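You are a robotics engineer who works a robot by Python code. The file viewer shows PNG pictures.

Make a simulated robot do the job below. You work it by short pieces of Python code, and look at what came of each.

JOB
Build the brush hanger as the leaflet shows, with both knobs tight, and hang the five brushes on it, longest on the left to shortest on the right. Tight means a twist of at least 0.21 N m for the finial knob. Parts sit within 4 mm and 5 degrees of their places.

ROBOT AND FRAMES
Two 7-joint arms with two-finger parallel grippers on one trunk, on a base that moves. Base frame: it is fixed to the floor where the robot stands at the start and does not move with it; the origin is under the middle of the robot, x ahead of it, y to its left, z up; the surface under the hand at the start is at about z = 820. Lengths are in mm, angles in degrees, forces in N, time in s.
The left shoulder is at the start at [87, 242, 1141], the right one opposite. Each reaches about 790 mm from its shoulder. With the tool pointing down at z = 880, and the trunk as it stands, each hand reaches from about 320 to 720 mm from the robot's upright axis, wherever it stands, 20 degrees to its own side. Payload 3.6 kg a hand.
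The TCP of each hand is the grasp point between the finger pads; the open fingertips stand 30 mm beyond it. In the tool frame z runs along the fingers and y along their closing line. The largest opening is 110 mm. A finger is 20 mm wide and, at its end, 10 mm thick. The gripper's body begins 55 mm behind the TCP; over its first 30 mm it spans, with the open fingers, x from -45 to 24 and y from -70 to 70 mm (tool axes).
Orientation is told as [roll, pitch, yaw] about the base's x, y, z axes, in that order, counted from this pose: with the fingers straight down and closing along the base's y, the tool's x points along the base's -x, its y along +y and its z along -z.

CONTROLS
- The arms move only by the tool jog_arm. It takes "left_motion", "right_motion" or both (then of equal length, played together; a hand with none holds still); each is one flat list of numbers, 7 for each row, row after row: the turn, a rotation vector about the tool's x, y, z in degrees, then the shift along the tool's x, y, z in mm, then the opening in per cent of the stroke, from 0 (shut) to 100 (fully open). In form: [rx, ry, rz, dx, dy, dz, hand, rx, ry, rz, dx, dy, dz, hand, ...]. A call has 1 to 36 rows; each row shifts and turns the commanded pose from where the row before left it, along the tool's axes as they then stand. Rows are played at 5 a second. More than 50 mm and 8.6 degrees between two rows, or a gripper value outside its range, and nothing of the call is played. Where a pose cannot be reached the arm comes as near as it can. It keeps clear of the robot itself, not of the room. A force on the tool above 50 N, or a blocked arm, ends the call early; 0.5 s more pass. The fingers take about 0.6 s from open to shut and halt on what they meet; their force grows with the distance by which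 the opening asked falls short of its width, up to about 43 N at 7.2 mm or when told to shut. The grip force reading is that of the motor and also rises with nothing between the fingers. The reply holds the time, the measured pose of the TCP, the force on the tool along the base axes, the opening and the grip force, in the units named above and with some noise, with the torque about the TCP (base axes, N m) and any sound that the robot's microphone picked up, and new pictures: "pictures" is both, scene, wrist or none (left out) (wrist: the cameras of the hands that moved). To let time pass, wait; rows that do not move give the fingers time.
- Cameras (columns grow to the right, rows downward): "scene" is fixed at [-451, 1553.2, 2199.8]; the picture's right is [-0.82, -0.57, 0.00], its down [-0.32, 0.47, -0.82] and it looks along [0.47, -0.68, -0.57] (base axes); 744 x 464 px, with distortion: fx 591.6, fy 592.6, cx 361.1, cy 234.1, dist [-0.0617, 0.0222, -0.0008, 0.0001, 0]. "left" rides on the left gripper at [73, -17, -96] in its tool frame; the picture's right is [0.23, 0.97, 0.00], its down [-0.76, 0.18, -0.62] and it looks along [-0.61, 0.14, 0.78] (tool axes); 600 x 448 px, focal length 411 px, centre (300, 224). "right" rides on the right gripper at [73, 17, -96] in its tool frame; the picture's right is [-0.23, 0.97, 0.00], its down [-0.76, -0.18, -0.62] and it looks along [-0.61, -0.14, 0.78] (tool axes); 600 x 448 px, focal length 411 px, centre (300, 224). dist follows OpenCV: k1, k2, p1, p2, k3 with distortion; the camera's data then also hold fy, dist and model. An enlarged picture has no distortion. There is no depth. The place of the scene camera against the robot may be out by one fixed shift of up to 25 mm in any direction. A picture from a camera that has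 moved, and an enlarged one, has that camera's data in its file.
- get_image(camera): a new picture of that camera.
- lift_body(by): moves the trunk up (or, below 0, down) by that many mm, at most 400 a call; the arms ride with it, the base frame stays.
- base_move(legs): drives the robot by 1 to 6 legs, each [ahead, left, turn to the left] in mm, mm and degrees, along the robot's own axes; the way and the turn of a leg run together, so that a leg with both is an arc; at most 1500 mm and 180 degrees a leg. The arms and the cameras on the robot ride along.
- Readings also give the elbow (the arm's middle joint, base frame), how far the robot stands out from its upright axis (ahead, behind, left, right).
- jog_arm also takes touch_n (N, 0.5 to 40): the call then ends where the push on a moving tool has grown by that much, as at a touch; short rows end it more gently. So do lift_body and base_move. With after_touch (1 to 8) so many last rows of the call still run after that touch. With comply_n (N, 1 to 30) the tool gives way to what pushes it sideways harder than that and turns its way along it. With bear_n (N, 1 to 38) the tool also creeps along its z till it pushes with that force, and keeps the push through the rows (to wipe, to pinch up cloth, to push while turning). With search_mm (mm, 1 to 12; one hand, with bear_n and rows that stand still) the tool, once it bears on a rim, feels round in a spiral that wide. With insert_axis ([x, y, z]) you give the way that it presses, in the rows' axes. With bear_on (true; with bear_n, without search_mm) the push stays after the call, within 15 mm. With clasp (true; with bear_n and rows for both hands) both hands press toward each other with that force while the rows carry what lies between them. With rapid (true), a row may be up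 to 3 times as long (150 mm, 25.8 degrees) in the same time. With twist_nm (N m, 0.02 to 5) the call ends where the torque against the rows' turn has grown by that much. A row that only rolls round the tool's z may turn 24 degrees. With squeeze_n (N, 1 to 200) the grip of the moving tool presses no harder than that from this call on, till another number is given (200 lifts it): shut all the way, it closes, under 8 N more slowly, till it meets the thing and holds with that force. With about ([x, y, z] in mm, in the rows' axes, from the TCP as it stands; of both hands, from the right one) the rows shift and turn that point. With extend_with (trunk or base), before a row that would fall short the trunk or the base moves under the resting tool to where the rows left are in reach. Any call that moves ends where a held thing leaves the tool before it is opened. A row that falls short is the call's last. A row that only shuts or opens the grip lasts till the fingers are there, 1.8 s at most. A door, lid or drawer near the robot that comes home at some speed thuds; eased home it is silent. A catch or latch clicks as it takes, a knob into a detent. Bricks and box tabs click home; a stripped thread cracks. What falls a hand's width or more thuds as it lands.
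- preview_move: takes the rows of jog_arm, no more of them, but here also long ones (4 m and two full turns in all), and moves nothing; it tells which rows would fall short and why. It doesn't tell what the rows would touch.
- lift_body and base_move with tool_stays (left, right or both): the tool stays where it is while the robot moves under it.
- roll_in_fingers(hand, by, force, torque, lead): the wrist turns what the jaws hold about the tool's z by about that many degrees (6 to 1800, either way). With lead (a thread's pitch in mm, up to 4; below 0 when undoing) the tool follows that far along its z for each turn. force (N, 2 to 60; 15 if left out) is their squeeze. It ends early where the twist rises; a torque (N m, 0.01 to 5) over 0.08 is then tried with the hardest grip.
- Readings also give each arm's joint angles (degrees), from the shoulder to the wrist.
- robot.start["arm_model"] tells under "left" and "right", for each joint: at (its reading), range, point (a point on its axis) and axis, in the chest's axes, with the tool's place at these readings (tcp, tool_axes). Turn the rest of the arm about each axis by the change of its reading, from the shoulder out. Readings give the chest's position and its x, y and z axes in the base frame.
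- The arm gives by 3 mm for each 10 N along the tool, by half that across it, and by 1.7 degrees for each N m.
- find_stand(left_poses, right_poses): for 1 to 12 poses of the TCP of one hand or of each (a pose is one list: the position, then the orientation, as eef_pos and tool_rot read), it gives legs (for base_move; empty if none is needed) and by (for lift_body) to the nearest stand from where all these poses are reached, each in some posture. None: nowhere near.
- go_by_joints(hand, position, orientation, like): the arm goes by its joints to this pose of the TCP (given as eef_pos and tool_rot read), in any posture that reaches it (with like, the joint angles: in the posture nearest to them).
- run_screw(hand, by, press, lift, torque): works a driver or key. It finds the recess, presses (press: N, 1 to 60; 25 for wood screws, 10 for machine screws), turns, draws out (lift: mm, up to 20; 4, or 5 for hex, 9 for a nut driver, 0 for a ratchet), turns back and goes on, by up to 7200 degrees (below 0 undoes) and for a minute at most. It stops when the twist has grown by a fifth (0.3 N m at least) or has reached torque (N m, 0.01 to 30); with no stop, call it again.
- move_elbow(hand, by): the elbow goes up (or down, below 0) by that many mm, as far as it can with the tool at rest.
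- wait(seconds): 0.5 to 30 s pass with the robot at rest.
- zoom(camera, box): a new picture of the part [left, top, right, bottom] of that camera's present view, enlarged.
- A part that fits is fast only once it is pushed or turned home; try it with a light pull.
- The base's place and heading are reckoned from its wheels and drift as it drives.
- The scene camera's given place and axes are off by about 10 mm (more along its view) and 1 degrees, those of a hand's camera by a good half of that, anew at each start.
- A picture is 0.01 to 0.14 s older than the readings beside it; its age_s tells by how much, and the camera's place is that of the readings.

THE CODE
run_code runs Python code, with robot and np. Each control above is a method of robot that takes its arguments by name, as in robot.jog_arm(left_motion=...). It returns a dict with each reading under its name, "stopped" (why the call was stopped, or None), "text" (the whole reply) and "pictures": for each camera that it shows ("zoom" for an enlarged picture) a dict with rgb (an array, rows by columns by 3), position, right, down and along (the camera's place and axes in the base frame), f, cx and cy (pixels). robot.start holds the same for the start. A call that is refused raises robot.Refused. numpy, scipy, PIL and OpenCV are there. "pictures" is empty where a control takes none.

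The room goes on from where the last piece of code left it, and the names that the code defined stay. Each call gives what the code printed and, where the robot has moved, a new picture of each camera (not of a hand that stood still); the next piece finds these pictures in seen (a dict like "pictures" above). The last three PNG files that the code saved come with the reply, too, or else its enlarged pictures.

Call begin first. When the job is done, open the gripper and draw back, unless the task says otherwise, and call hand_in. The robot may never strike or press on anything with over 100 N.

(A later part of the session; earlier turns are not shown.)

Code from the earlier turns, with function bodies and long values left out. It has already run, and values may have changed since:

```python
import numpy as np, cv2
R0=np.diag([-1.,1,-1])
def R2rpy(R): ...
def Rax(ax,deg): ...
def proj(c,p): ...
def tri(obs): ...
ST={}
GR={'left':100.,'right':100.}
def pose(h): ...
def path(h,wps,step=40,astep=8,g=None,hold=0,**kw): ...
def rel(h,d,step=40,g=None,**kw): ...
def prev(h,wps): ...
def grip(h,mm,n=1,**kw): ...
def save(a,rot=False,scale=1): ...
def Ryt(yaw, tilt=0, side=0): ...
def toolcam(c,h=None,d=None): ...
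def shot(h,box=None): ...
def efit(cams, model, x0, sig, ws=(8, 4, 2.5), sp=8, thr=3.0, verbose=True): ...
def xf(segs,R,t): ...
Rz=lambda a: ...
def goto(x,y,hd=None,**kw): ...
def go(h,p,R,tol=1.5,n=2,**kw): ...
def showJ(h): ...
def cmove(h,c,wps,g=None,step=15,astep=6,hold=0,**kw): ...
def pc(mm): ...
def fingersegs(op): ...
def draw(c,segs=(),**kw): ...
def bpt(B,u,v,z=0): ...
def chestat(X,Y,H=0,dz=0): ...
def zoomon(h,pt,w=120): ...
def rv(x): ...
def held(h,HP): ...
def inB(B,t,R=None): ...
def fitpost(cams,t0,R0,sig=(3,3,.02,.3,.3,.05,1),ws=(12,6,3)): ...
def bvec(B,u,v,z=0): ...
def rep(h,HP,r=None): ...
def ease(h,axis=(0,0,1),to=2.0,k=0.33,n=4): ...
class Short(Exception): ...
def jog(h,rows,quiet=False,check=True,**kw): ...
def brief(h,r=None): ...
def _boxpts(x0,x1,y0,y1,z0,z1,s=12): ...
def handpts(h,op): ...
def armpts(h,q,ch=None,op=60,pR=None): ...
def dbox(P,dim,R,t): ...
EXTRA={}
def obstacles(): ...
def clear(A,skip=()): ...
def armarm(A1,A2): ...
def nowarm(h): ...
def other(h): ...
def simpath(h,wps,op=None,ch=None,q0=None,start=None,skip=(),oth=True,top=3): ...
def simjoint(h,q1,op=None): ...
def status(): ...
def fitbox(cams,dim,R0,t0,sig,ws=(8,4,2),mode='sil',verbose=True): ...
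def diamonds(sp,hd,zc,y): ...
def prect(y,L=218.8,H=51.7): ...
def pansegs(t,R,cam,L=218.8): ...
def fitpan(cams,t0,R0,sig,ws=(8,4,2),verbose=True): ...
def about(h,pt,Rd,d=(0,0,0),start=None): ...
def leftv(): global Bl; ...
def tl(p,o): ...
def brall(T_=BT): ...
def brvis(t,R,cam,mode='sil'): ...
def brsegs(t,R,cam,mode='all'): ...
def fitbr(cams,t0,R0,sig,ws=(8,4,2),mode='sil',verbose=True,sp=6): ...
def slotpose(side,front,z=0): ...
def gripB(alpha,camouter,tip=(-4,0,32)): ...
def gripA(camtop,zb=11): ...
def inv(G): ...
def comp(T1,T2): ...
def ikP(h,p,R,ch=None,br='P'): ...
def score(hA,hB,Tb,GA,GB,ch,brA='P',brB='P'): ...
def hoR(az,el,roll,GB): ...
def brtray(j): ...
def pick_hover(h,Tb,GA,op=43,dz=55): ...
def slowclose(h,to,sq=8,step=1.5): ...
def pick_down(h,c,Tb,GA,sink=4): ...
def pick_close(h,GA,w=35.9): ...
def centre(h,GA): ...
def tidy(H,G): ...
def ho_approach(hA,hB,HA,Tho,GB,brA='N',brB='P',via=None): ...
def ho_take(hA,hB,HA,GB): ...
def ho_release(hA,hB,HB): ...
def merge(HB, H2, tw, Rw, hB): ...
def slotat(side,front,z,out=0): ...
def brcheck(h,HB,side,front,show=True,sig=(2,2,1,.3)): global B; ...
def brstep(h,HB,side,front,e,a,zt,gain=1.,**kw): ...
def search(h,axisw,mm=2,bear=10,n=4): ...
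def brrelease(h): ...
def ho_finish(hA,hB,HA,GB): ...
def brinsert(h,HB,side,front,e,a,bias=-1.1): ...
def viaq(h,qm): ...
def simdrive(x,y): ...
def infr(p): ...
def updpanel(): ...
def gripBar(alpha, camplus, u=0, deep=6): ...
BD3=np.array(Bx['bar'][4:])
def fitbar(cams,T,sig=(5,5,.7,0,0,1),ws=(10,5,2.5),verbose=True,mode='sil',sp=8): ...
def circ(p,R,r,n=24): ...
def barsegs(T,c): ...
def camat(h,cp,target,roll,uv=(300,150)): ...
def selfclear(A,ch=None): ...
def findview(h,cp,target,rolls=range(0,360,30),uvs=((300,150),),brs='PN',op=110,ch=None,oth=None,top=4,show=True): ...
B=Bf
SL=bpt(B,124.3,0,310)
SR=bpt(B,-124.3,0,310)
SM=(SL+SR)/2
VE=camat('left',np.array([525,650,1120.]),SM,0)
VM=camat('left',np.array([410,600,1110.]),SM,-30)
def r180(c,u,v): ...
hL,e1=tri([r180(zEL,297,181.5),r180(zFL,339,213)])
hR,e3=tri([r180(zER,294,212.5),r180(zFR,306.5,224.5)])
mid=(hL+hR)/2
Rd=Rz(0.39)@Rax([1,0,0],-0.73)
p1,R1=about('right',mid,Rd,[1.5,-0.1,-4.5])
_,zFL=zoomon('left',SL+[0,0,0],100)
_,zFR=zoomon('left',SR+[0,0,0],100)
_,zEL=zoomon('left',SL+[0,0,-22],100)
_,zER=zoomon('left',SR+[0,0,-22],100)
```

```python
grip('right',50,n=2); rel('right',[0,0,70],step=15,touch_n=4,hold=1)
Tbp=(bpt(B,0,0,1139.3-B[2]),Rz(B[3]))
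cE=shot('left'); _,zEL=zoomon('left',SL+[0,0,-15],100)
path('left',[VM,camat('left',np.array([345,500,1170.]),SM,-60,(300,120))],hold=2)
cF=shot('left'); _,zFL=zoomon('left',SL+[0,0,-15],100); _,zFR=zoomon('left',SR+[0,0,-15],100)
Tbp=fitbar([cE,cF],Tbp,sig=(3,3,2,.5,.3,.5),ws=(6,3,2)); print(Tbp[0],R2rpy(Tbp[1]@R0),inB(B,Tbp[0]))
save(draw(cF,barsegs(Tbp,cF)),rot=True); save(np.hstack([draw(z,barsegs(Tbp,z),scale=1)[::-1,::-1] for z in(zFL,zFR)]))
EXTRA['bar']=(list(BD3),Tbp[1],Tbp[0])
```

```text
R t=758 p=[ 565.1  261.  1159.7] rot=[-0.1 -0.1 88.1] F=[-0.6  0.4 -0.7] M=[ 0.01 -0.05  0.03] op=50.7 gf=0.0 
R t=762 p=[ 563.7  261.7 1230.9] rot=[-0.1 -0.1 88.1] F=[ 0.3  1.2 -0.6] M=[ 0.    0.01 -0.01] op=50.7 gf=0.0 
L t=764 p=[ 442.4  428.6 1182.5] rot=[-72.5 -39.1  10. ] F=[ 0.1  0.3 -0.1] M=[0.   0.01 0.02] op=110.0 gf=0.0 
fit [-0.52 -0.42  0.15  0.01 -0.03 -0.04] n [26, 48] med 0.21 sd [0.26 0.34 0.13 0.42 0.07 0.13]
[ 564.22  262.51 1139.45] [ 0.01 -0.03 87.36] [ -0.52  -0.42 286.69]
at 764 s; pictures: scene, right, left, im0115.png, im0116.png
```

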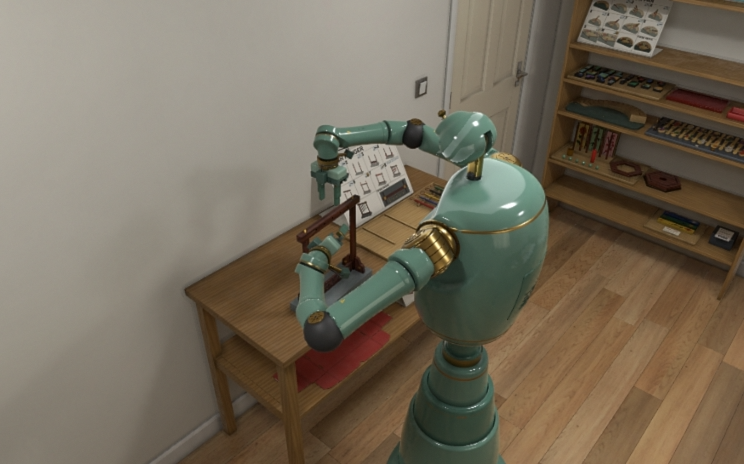

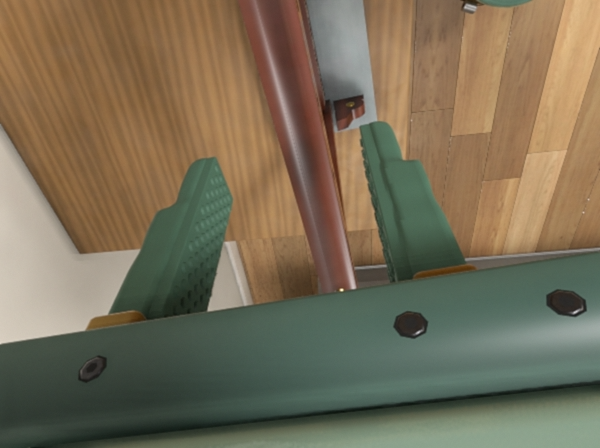

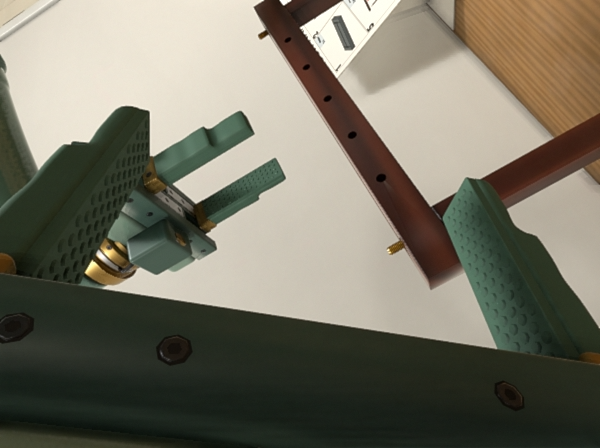

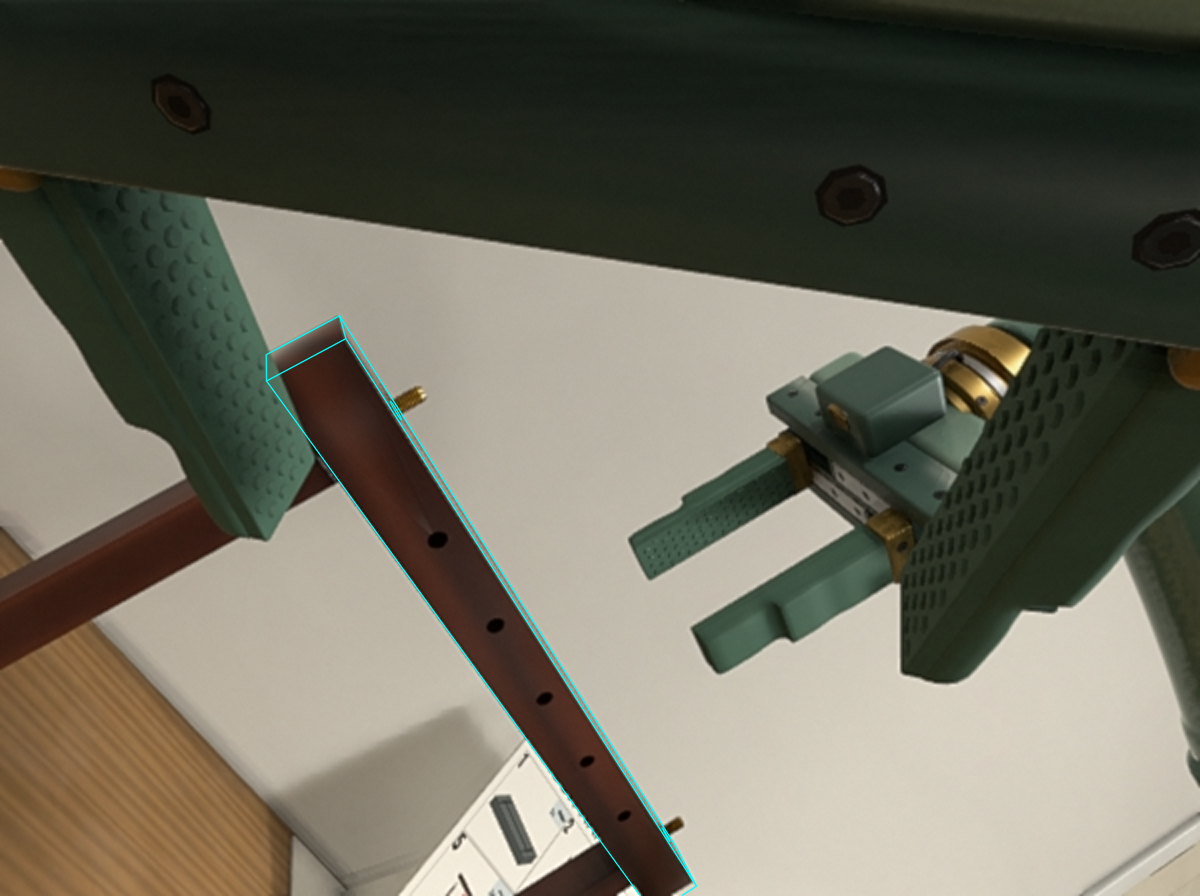

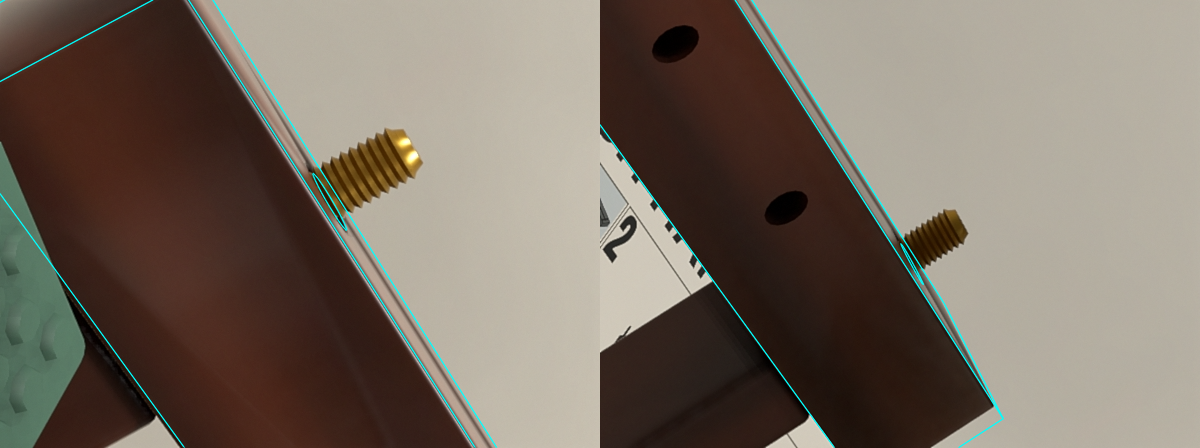

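```python
rel('right',[-60,-60,30],quiet=True)
if simdrive(-30,280)>40: goto(-30,280)
if simdrive(-30,-20)>40: goto(-30,-20,0)
K=[np.array([433-8,-283-5,840.]),np.array([441-8,-223-5,840.])]
V=camat('right',np.array([420,-440,960.]),(K[0]+K[1])/2,0,(300,140)); print(V[0],R2rpy(V[1]))
wps=[((440,-200,1150),Ryt(88,0)),((440,-330,1020),Ryt(88,-15)),V]; simpath('right',wps,op=110)
path('right',wps,g=100,hold=2); showJ('right')
cK1=shot('right'); zK1=[zoomon('right',k,100)[1] for k in K]; save(np.hstack([z['rgb'][::-1,::-1] for z in zK1]))
```

```text
simdrive [(66, 'left', 'fing', 'bar'), (73, 'left', 'fing', 'postL'), (80, 'right', 'fing', 'postR')]
drive [-36.4, 284.6, 0.7] None t 767.3
simdrive [(111, 'right', 'fing', 'postR'), (118, 'right', 'fing', 'bar'), (125, 'left', 'fing', 'bar')]
drive [-28.9, -22.1, 0.6] None t 769.7
[ 425.44 -327.56  913.52] [ -7.42 -28.72 102.29]
sim right err 0.000 margin 44 q [ 53.  53. -80.  73. -90.  63.  67.] [(56, 'fing', 'table'), (114, 'cam', 'table'), (114, 'fing', 'pegs')]
R t=773 p=[ 426.2 -325.9  913.1] rot=[ -7.9 -28.6 102.3] F=[ 0.7  0.  -0.3] M=[-0.03  0.01 -0.01] op=109.6 gf=0.0 
   J right [ 51.3  53.1 -77.4  73.6 -92.5  63.5  67.9] elbow [177.5, -493.9, 1215.3]
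at 773 s; pictures: scene, right, left, im0117.png
```

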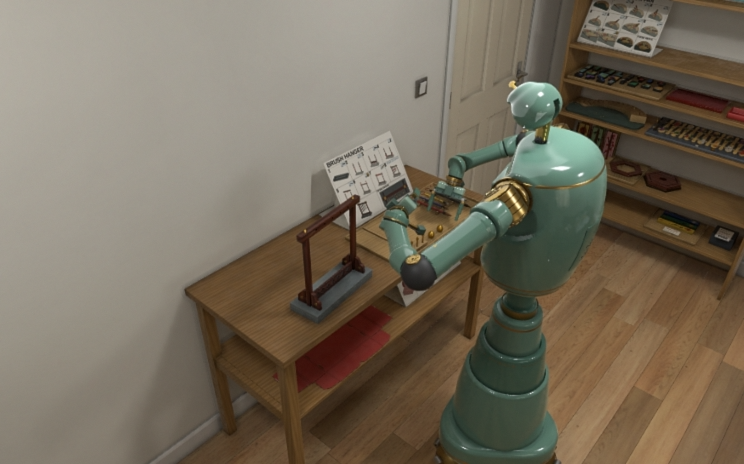

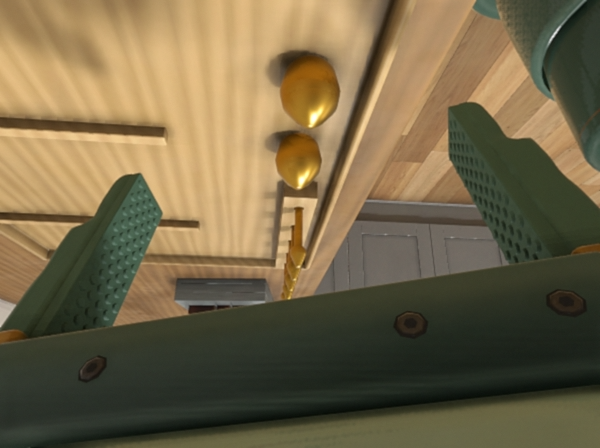

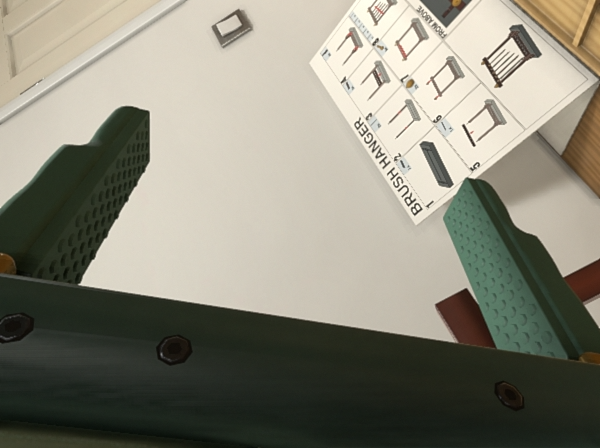

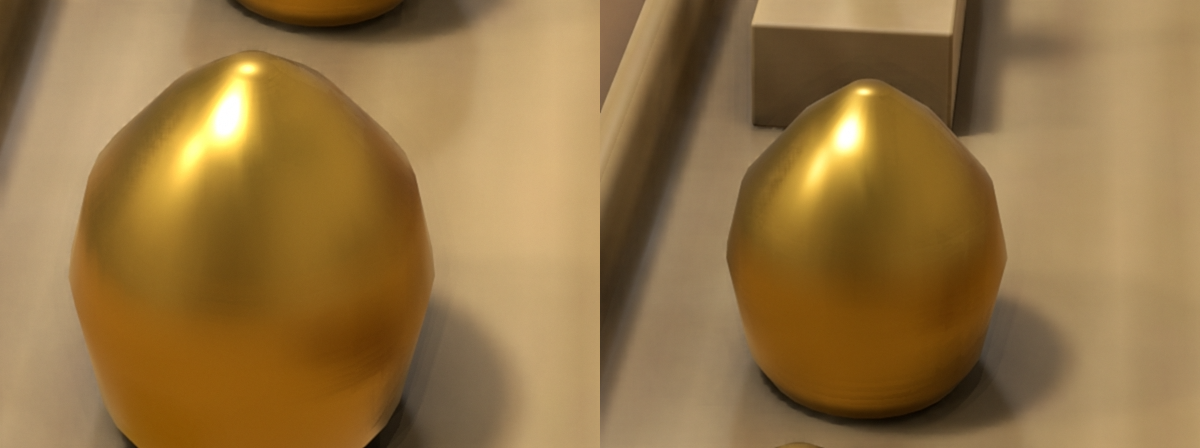

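```python
zK1=[zoomon('right',k+[0,0,-2],130)[1] for k in K]
V2=camat('right',np.array([290,-400,880.]),(K[0]+K[1])/2,0,(300,120)); print(V2[0],R2rpy(V2[1]))
wps=[(pose('right')[0]+[-30,-30,20],pose('right')[1]),V2]; simpath('right',wps,op=110); print(prev('right',wps))
```

```text
[ 375.05 -312.94  884.67] [-17.62 -52.16  67.5 ]
sim right err 0.000 margin 54 q [ 11.  59. -52.  90. -52.  15.  74.] [(42, 'fing', 'table'), (67, 'cam', 'table'), (82, 'body', 'table')]
every row is in reach
at 773 s; pictures: scene, 1020_zoom.png, 1022_zoom.png
```

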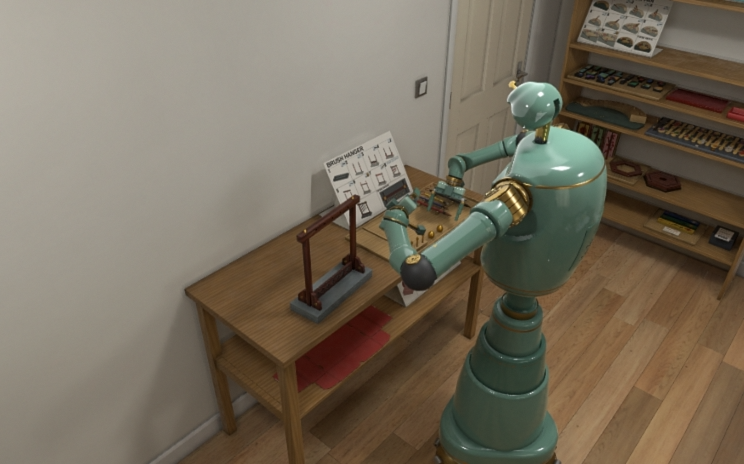

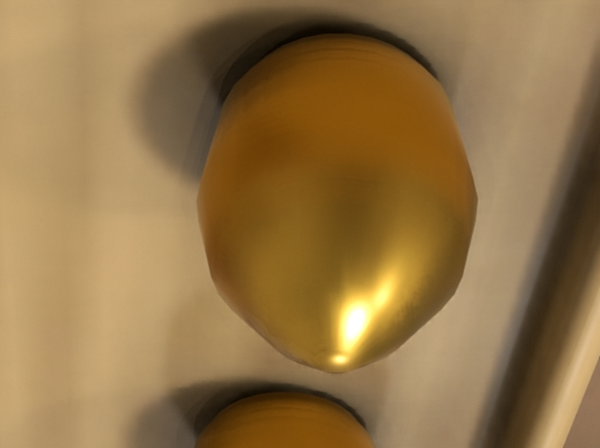

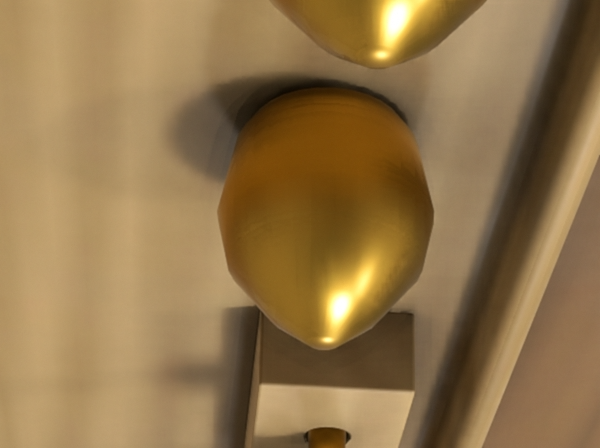

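```python
V2=camat('right',np.array([255,-420,895.]),(K[0]+K[1])/2,0,(300,120))
wps=[(pose('right')[0]+[-30,-30,20],pose('right')[1]),V2]; simpath('right',wps,op=110); path('right',wps,hold=2)
cK2=shot('right'); zK2=[zoomon('right',k+[0,0,0],110)[1] for k in K]; save(np.hstack([z['rgb'][::-1,::-1] for z in zK2]))
```

```text
sim right err 0.000 margin 47 q [  4.  65. -48.  97. -45.  10.  72.] [(60, 'fing', 'table'), (93, 'cam', 'table'), (101, 'body', 'table')]
R t=776 p=[ 344.4 -339.   896.4] rot=[-15.9 -50.4  64. ] F=[0.8 0.  0.4] M=[ 0.05 -0.02 -0.01] op=109.6 gf=0.1
at 776 s; pictures: scene, right, im0118.png
```

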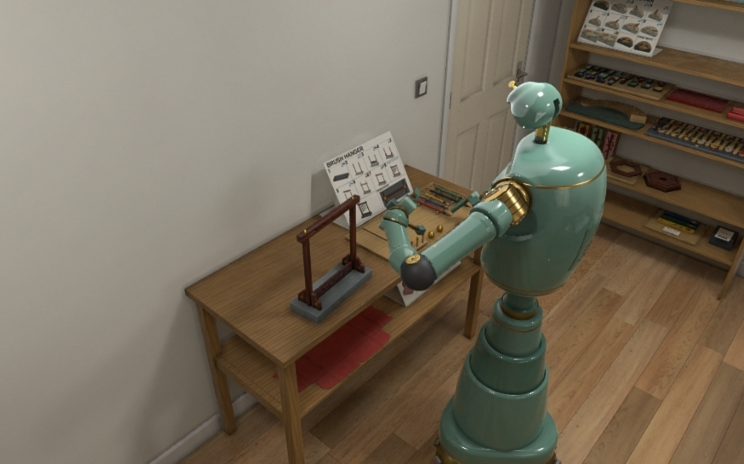

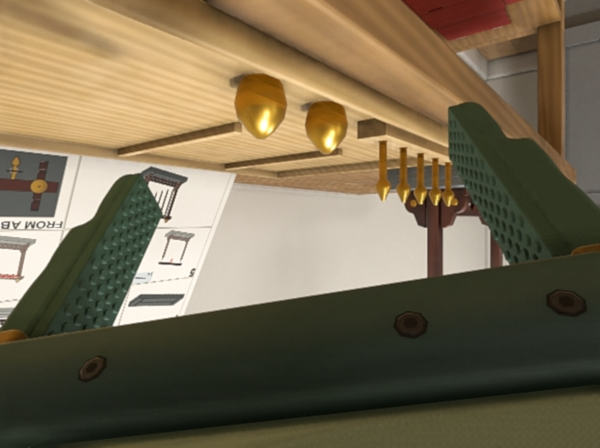

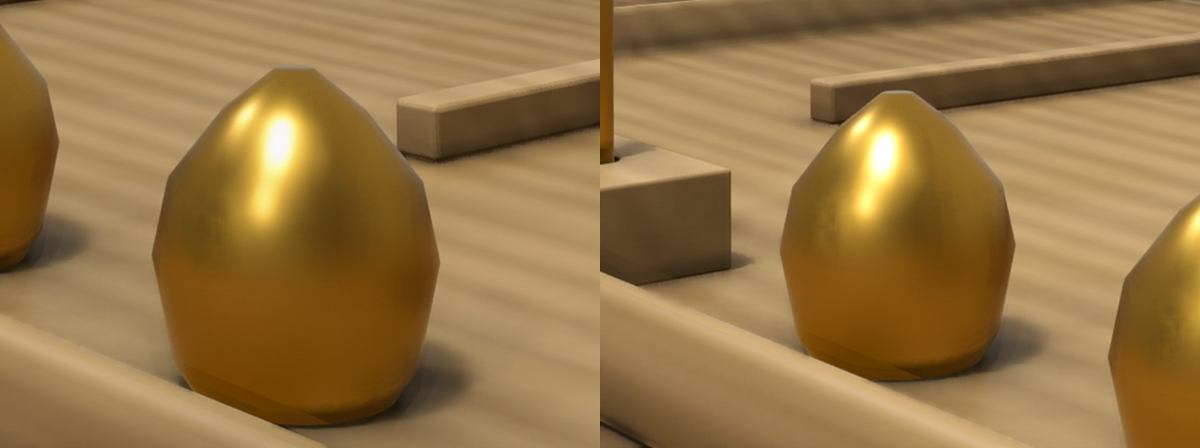

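```python
def lathe_sil(c,prof,p,R,n=72):
    a=np.linspace(0,2*np.pi,n,endpoint=False); P=np.concatenate([np.c_[r*np.cos(a),r*np.sin(a),np.full(n,z)] for r,z in prof])@R.T+p
    return P
def lathe_edges(c,prof,p,R):
    # silhouette generators of each band + end arcs, as (ring index, angle) pairs -> segments
    cl=R.T@(c['position']-p); phi=np.arctan2(cl[1],cl[0]); D_=np.hypot(cl[0],cl[1]); S_=[]; al=[]
    for (r0,z0),(r1,z1) in zip(prof[:-1],prof[1:]):
        k=(r1-r0)/(z1-z0+1e-9); x=(r0+k*(cl[2]-z0))/D_
        al.append(np.arccos(np.clip(x,-1,1)))
    pt=lambda r,z,a:p+R@np.array([r*np.cos(phi+a),r*np.sin(phi+a),z])
    for i,a in enumerate(al):
        for s in(-1,1): S_.append((pt(*prof[i],s*a),pt(*prof[i+1],s*a)) if 0<a<np.pi else None)
    ex=[0]+al+[np.pi] if True else None
    ex[0]=0. if cl[2]>prof[0][1] else np.pi; ex[-1]=np.pi if cl[2]>prof[-1][1] else 0.
    for i in range(len(prof)):
        a0,a1=ex[i],ex[i+1]; aa=np.linspace(a0,a1,5)
        for s in(-1,1):
            for j in range(4): S_.append((pt(*prof[i],s*aa[j]),pt(*prof[i],s*aa[j+1])) if abs(a1-a0)>.05 else None)
    return S_
def _fixed(model,x0,cams):
    V=[[s is not None for s in model(x0,i)] for i in range(len(cams))]
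    def m(x,i):
        S0=model(x,i); Sb=None
        if any(s is None and v for s,v in zip(S0,V[i])): Sb=model(x0,i)
        return [(s if s is not None else Sb[k]) if v else None for k,(s,v) in enumerate(zip(S0,V[i]))]
    return m
t0,_=tri([(zK1[0],340,361),r180(zK2[0],294,69)]); t1,_=tri([(zK1[1],325,341),r180(zK2[1],297,92)]); print(t0,t1)
cams=[zK1[0],zK2[0],zK1[1],zK2[1]]
for z in cams: z['nomask']=True
def kprof(x): return [(x[0],0),(x[1],x[2]),(x[3],x[4]),(x[5],x[6]),(x[7],x[8])]
def mod(x,i): return lathe_edges(cams[i],kprof(x),np.array([x[9+2*(i//2)],x[10+2*(i//2)],x[13]]),np.eye(3))
x=np.array([10,11.7,3,13.4,14,12.1,21.5,2,t0[2]-824.6,*t0[:2],*t1[:2],824.6])
for ws in((12,6),(4,3)): x=efit(cams,_fixed(mod,x,cams),x,[1,1,2,1,2,1,2,1,2,2,2,2,2,.5],ws)
KP=kprof(x); K=[np.r_[x[9:11],x[13]],np.r_[x[11:13],x[13]]]
save(np.vstack([np.hstack([draw(cams[i],mod(x,i),scale=1)[::-1,::-1] for i in ii]) for ii in((0,1),(2,3))]))
zP=shot('right',[350,110,490,214]); save(zP,rot=True,scale=1.5)
```

```text
[ 421.15 -291.06  855.96] [ 430.09 -231.78  856.04]
fit [   9.03   11.84    3.88   13.88   13.78   12.25   21.41    3.69   30.85  421.47 -290.97  430.25 -231.69  824.2 ] n [135, 113, 84, 93] med 0.88 sd [0.06 0.03 0.08 0.01 0.09 0.03 0.07 0.05 0.06 0.01 0.02 0.02 0.03 0.04]
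fit [   9.06   11.8     3.74   13.88   13.78   12.31   21.24    3.69   30.78  421.47 -290.93  430.27 -231.63  824.25] n [128, 99, 67, 88] med 0.64 sd [0.07 0.04 0.1  0.02 0.11 0.04 0.09 0.07 0.07 0.01 0.02 0.02 0.04 0.05]
at 776 s; pictures: im0119.png, im0120.png
```

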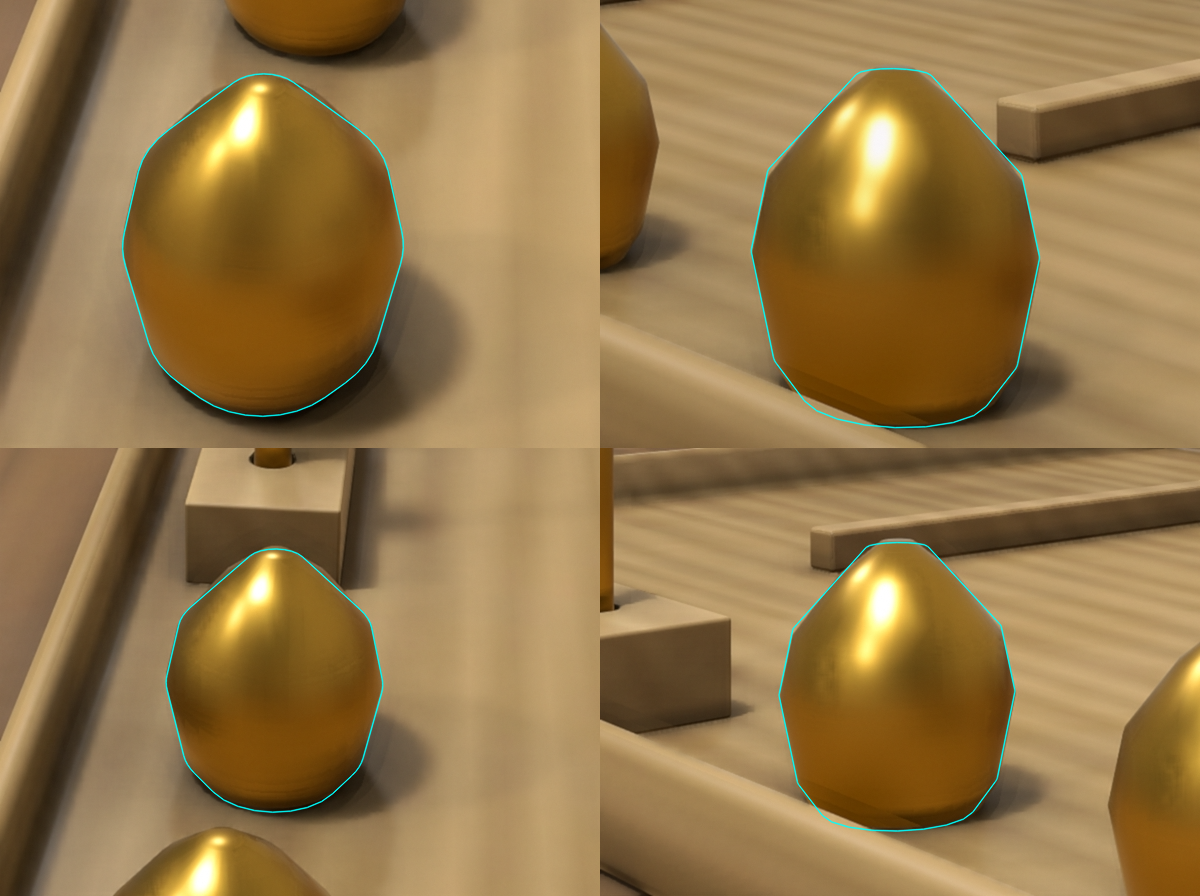

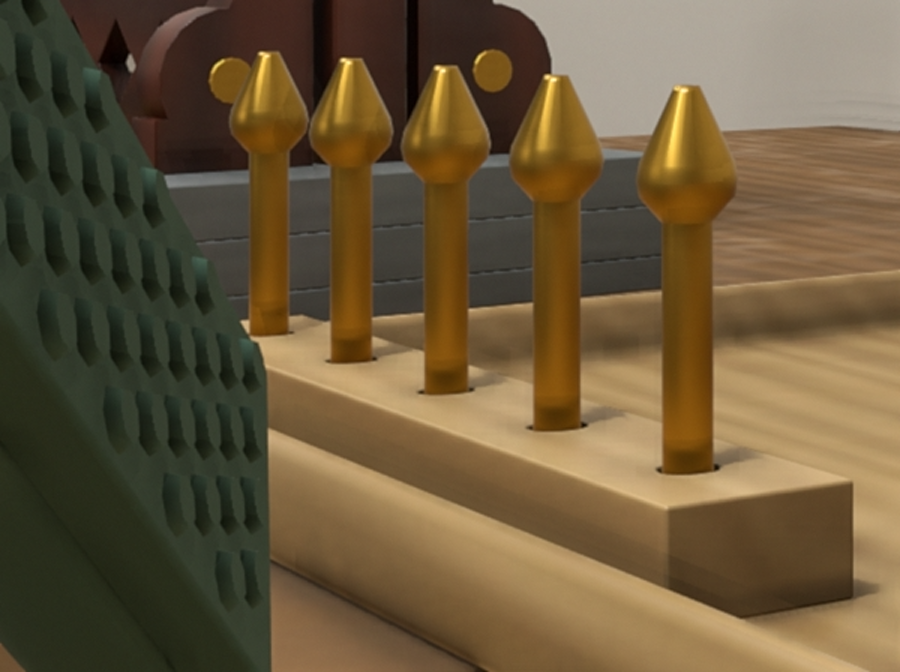

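```python
KP=[(9.06,0),(11.8,3.74),(13.88,13.78),(12.3,21.24),(6.8,28.2),(2.2,31.5)]
def fitlathe(cams,prof,p,R,sig,ws=(8,4,2),verbose=True,cen=14.,sp=5):
    c0=np.array([0,0,cen])
    def ps(x): R1=R@rv([x[3],x[4],0]); return p+R@(x[:3]+c0)-R1@c0,R1
    m=lambda x,i: lathe_edges(cams[i],prof,*ps(x))
    return ps(efit(cams,_fixed(m,np.zeros(5),cams),np.zeros(5),sig,ws,verbose=verbose,sp=sp))
h='right'; RK=Ryt(172.6,0); pk=K[0]+[0,0,34.5]
wps=[(pose(h)[0]+[0,0,60],pose(h)[1]),((400,-310,980),Ryt(100,-10)),(pk+[0,0,90],Ryt(140,0)),(pk+[0,0,70],RK),(pk+[0,0,45],RK)]
simpath(h,wps,op=45); path(h,wps,g=pc(42),hold=2); showJ(h)
c=shot(h); k0,_=fitlathe([c],KP,K[0],np.eye(3),(3,3,.3,0,0)); save(draw(c,lathe_edges(c,KP,k0,np.eye(3))+xf(fingersegs(42),RK,k0+[0,0,34.5])))
```

```text
sim right err 0.000 margin 36 q [  69.   43. -104.   84. -125.   70.   36.] [(54, 'fing', 'table'), (77, 'fing', 'pegs'), (87, 'body', 'pegs')]
R t=781 p=[ 421.3 -289.3  905. ] rot=[  0.2   0.1 172.3] F=[ 0.3 -0.1 -0.3] M=[-0.01  0.    0.  ] op=42.3 gf=0.0 
   J right [  83.2   38.4 -126.2   84.5 -109.9   55.9   44.2] elbow [267.9, -434.9, 1287.3]
fit [ 0.21 -0.87 -0.17  0.    0.  ] n [40] med 0.21 sd [0.17 0.1  0.28]
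at 781 s; pictures: scene, right, im0121.png
```

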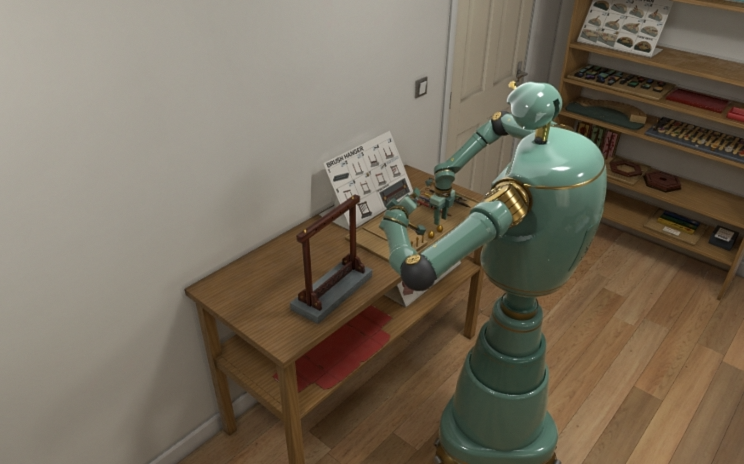

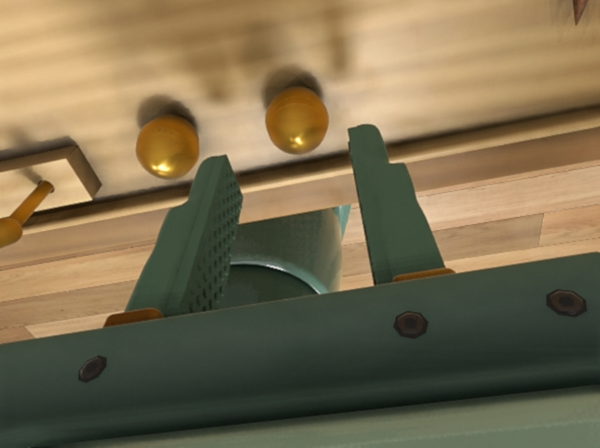

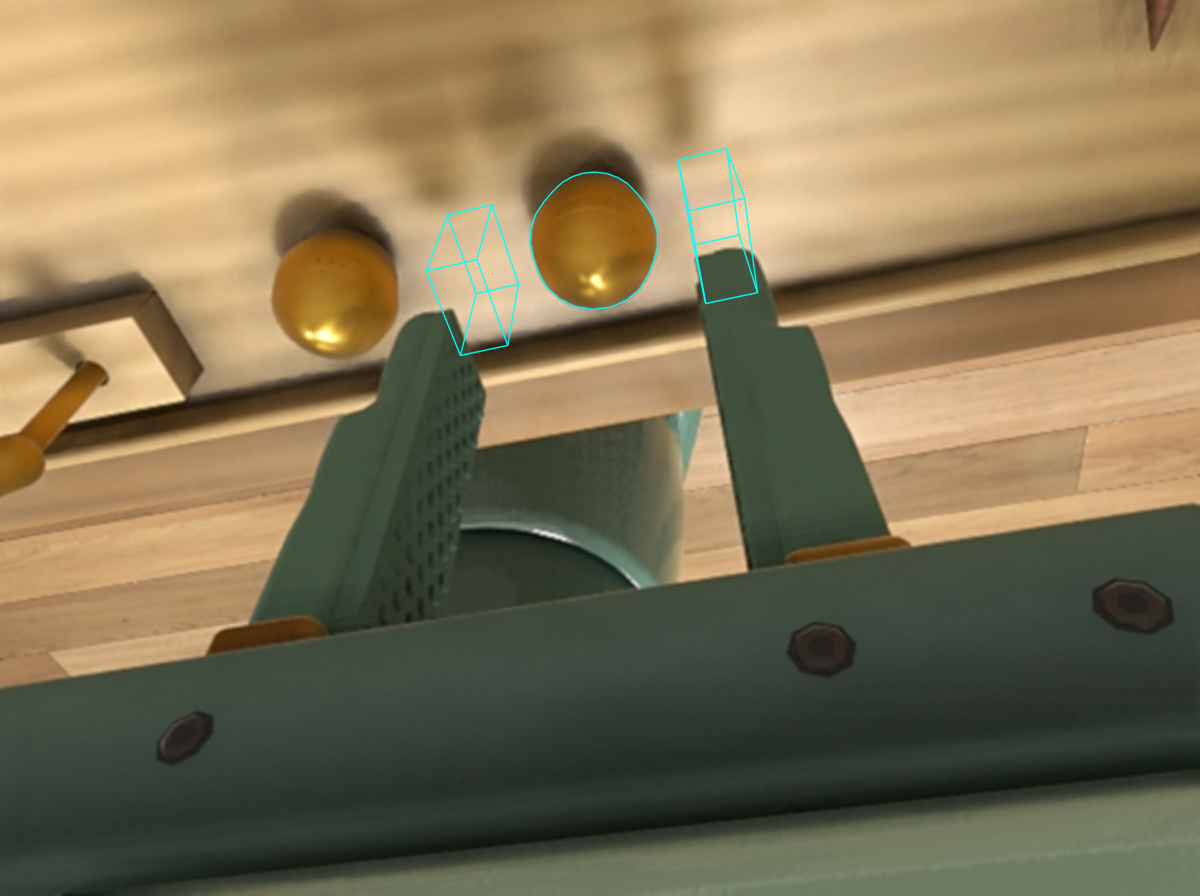

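```python
def knob_in_tool(h,guess,sig=(2,2,1.5,0,0),show=True):
    c=shot(h); tc=toolcam(c); u,v=proj(tc,guess[0]+guess[1]@[0,0,14]); w=200
    z=shot(h,[u-w/2,max(0,v-w*.373),u+w/2,max(0,v-w*.373)+w*.747]); tz=toolcam(z)
    T=fitlathe([tz],KP,*guess,sig,ws=(16,8,4),sp=8)
    if show: save(draw(tz,lathe_edges(tz,KP,*T),scale=1))
    return T
RT=np.diag([1.,-1,-1])
def pick_knob(h,c,k0,RK):
    pk=k0+[0,0,34.5]
    r=cmove(h,c,[(pk+[0,0,25],RK),(pk,RK)],step=5,touch_n=3,hold=2)
    for i in range(3):
        p,R=pose(h); T=knob_in_tool(h,(R.T@(k0-p) if i==0 else np.array([0,0,T[0][2]]),RT),show=False); print('knob in tool',T[0])
        d=np.r_[T[0][:2],T[0][2]-34.5]
        if np.abs(d[:2]).max()<.45 and abs(d[2])<1.5: break
        jog(h,[[0,0,0,*d,GR[h]]]+[[0]*6+[GR[h]]]*2,quiet=True,touch_n=4)
    jog(h,[[0]*6+[0]]*2,squeeze_n=5); jog(h,[[0]*6+[0]]*2,squeeze_n=20)
    if abs(ST[h+'_opening']-27.3)>2: print('BAD GRIP'); return None
    rel(h,[0,0,15],step=5,touch_n=6,quiet=True); rel(h,[0,0,70],step=25,hold=3)
    return knob_in_tool(h,(np.array([0,0,T[0][2]]),RT),sig=(1,1,1,2,2))
HK=pick_knob(h,c,k0,RK); print(HK)
```

```text
R t=784 p=[ 422.4 -293.8  858.7] rot=[ -0.1  -0.1 172.5] F=[-0.4  0.  -0.3] M=[ 0.04  0.01 -0.01] op=42.3 gf=0.0 
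fit [1.11 0.8  0.38 0.   0.  ] n [88] med 0.30 sd [0.06 0.03 0.1 ]
knob in tool [ 0.19 -2.62 34.24]
fit [ 0.79  0.14 -0.65  0.    0.  ] n [85] med 0.37 sd [0.06 0.03 0.11]
knob in tool [ 0.79 -0.14 34.89]
fit [ 0.41 -0.06  0.35  0.    0.  ] n [84] med 0.35 sd [0.06 0.03 0.11]
knob in tool [ 0.41  0.06 34.54]
R t=787 p=[ 421.9 -290.1  858.6] rot=[ -0.5   0.1 172.6] F=[ 0.8 -0.4 -0.2] M=[0.03 0.01 0.01] op=27.6 gf=6.2 
R t=788 p=[ 422.5 -291.8  857.6] rot=[ -0.5   0.  172.6] F=[ 0.   0.  -0.3] M=[0.01 0.04 0.01] op=27.0 gf=20.2 
R t=790 p=[ 422.2 -288.7  943.8] rot=[ -0.5   0.  172.6] F=[ 0.   0.8 -2.1] M=[-0.01  0.01 -0.02] op=26.8 gf=20.7 
fit [-0.62 -0.16  0.16 -0.17 -0.29] n [61] med 0.35 sd [0.14 0.06 0.18 0.43 0.81]
(array([-0.55,  0.2 , 34.38]), array([[ 1.  ,  0.  , -0.01],
       [-0.  , -1.  , -0.  ],
       [-0.01,  0.  , -1.  ]]))
at 790 s; pictures: scene, right, im0122.png
```

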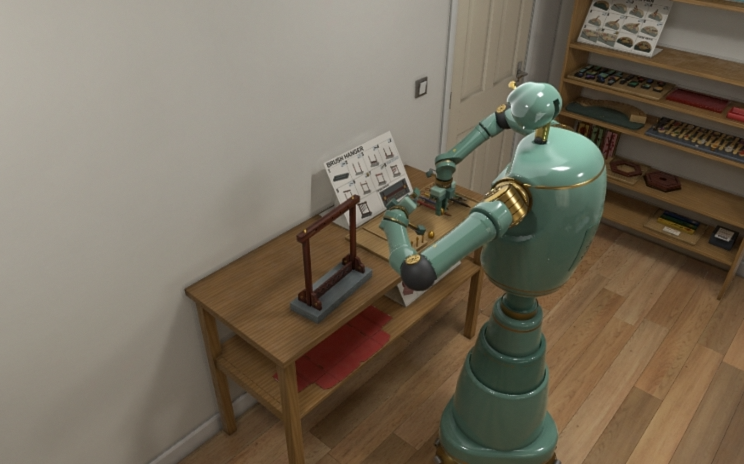

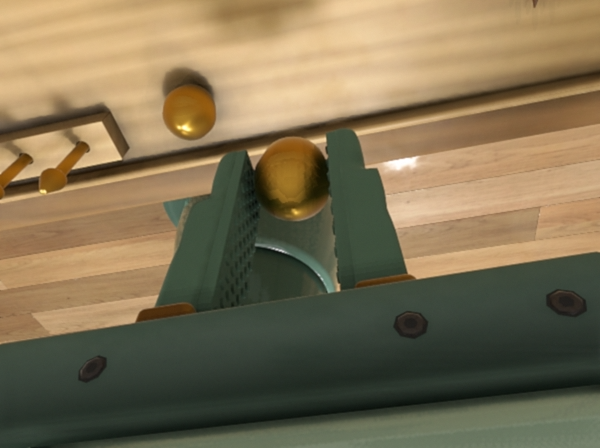

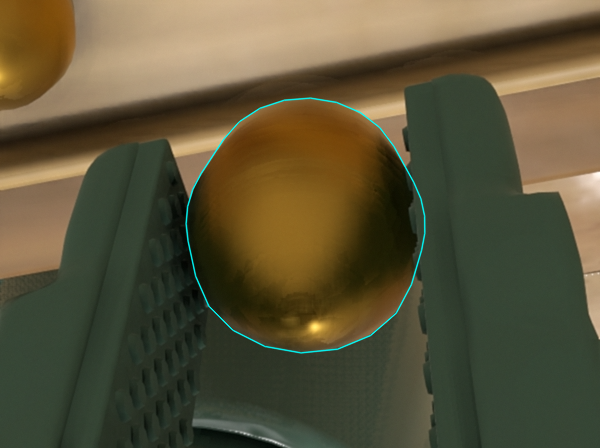

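```python
wps=[((440,-270,1100),RK),((440,-230,1270),Ryt(177,0))]; simpath('right',wps); path('right',wps); showJ('right')
if simdrive(-30,280)>40: goto(-30,280,0)
if simdrive(45,280)>30: goto(45,280)
cF=shot('left'); T_=fitbar([cF],Tbp,sig=(6,6,1,0,0,.7),ws=(14,8,4,2)); print(T_[0]-Tbp[0]); save(draw(cF,barsegs(T_,cF)),rot=True); status()
```

```text
sim right err 0.000 margin 37 q [ 117.   41. -104.   96. -107.  111.   20.] [(100, 'fing', 'pegs'), (120, 'fing', 'table'), (143, 'body', 'pegs')]
R t=792 p=[ 438.5 -227.1 1266.1] rot=[  0.3   0.  176.6] F=[ 0.1 -1.3 -1.1] M=[0.04 0.06 0.  ] op=26.8 gf=20.4 
   J right [ 126.9   38.1 -119.    96.8  -94.4   98.5   23.8] elbow [234.6, -432.7, 1484.1]
simdrive [(124, 'left', 'fing', 'bar'), (126, 'left', 'fing', 'postR'), (127, 'right', 'fing', 'postR')]
drive [-27.2, 274.5, 0.6] None t 795.6
simdrive [(67, 'left', 'fing', 'bar'), (74, 'left', 'fing', 'postL'), (83, 'right', 'fing', 'postR')]
drive [40.7, 279.9, 0.7] None t 797.6
fit [ -7.69 -20.47  -2.96   0.     0.    -0.16] n [73] med 0.23 sd [0.57 1.55 0.23 0.37]
[20.09 -8.62 -2.97]
L t=798 p=[ 438.5  427.4 1183.8] rot=[-72.5 -39.2  10.1] F=[ 0.1 -0.4  1.1] M=[-0.02 -0.02 -0.02] op=110.0 gf=0.1 
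   J left [ 48.7  69.7 -65.2 124.7 -53.5  21.  158.4] elbow [170.7, 808.9, 1264.5]
   clear [(69, 'fing', 'bar'), (75, 'fing', 'postL'), (121, 'body', 'bar')]
R t=798 p=[ 506.1   74.6 1264.8] rot=[  0.4  -0.1 176.7] F=[-0.7  0.1 -1.2] M=[ 0.04 -0.02 -0.01] op=26.8 gf=20.2 
   J right [ 126.8   38.2 -119.    96.9  -94.5   98.4   23.9] elbow [306.5, -132.3, 1486.5]
   clear [(83, 'fing', 'postR'), (89, 'fing', 'bar'), (147, 'body', 'postR')]
   arms [(262, 'fing', 'body'), (284, 'fing', 'fing')] robot [40.7, 279.9, 0.7] [54.9, 282.8, 1349.4]
at 798 s; pictures: scene, right, left, im0123.png
```

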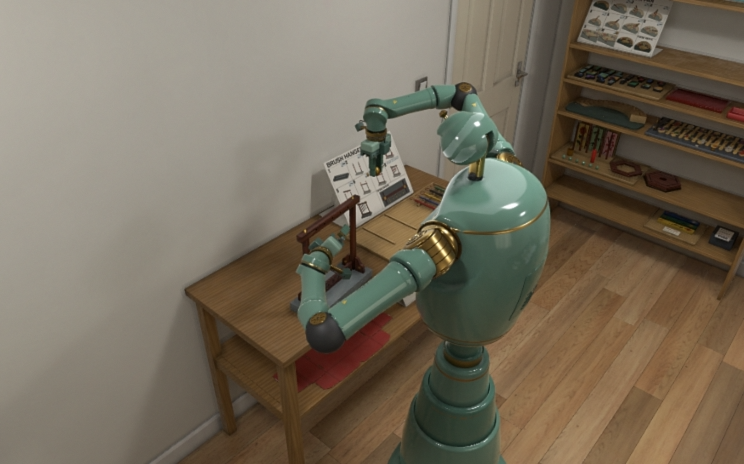

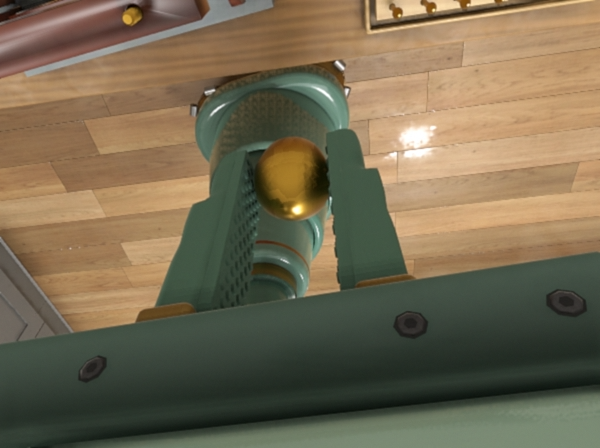

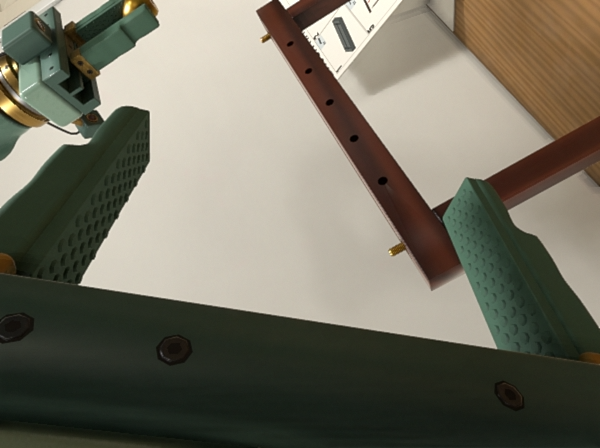

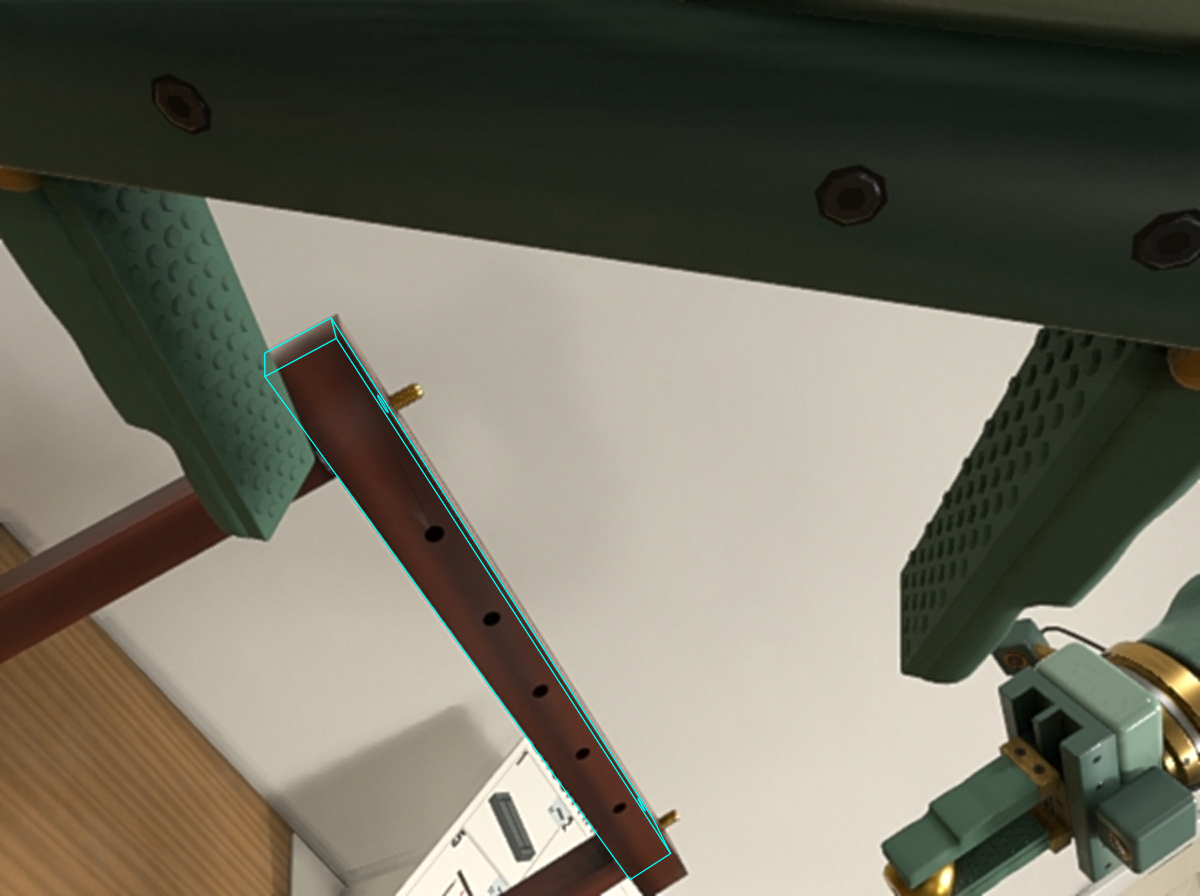

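```python
sR=np.array([560.1,135.5,1162.]); sL=np.array([569.9,386.4,1162.])
RK=Ryt(177,0); go('right',sR+[0,0,34.4+25],RK,step=15,touch_n=3); showJ('right')
V=camat('left',np.array([350,420,1150.]),sR,-60,(300,150)); simpath('left',[V],op=110); path('left',[V],hold=2,quiet=True)
_,zo=zoomon('right',sR,100); _,zf=zoomon('left',sR+[0,0,15],100)
save(np.hstack([draw(zo,pts=[sR],scale=1),draw(zf,lathe_edges(zf,KP,*held('right',HK)),pts=[sR],scale=1)[::-1,::-1]]))
```

```text
R t=803 p=[ 559.8  135.3 1222.3] rot=[  0.4  -0.1 177.2] F=[-0.1 -0.3 -0.4] M=[-0.01  0.04  0.  ] op=26.8 gf=20.2 
   J right [ 116.4   24.2 -116.9   80.2  -93.7   94.6   23.3] elbow [353.1, -61.3, 1457.1]
sim left err 0.000 margin 20 q [  80.   53. -103.  119.    2.   13.  109.] [(68, 'body', 'bar'), (68, 'fing', 'bar'), (69, 'body', 'postL')]
at 804 s; pictures: scene, right, left, im0124.png
```

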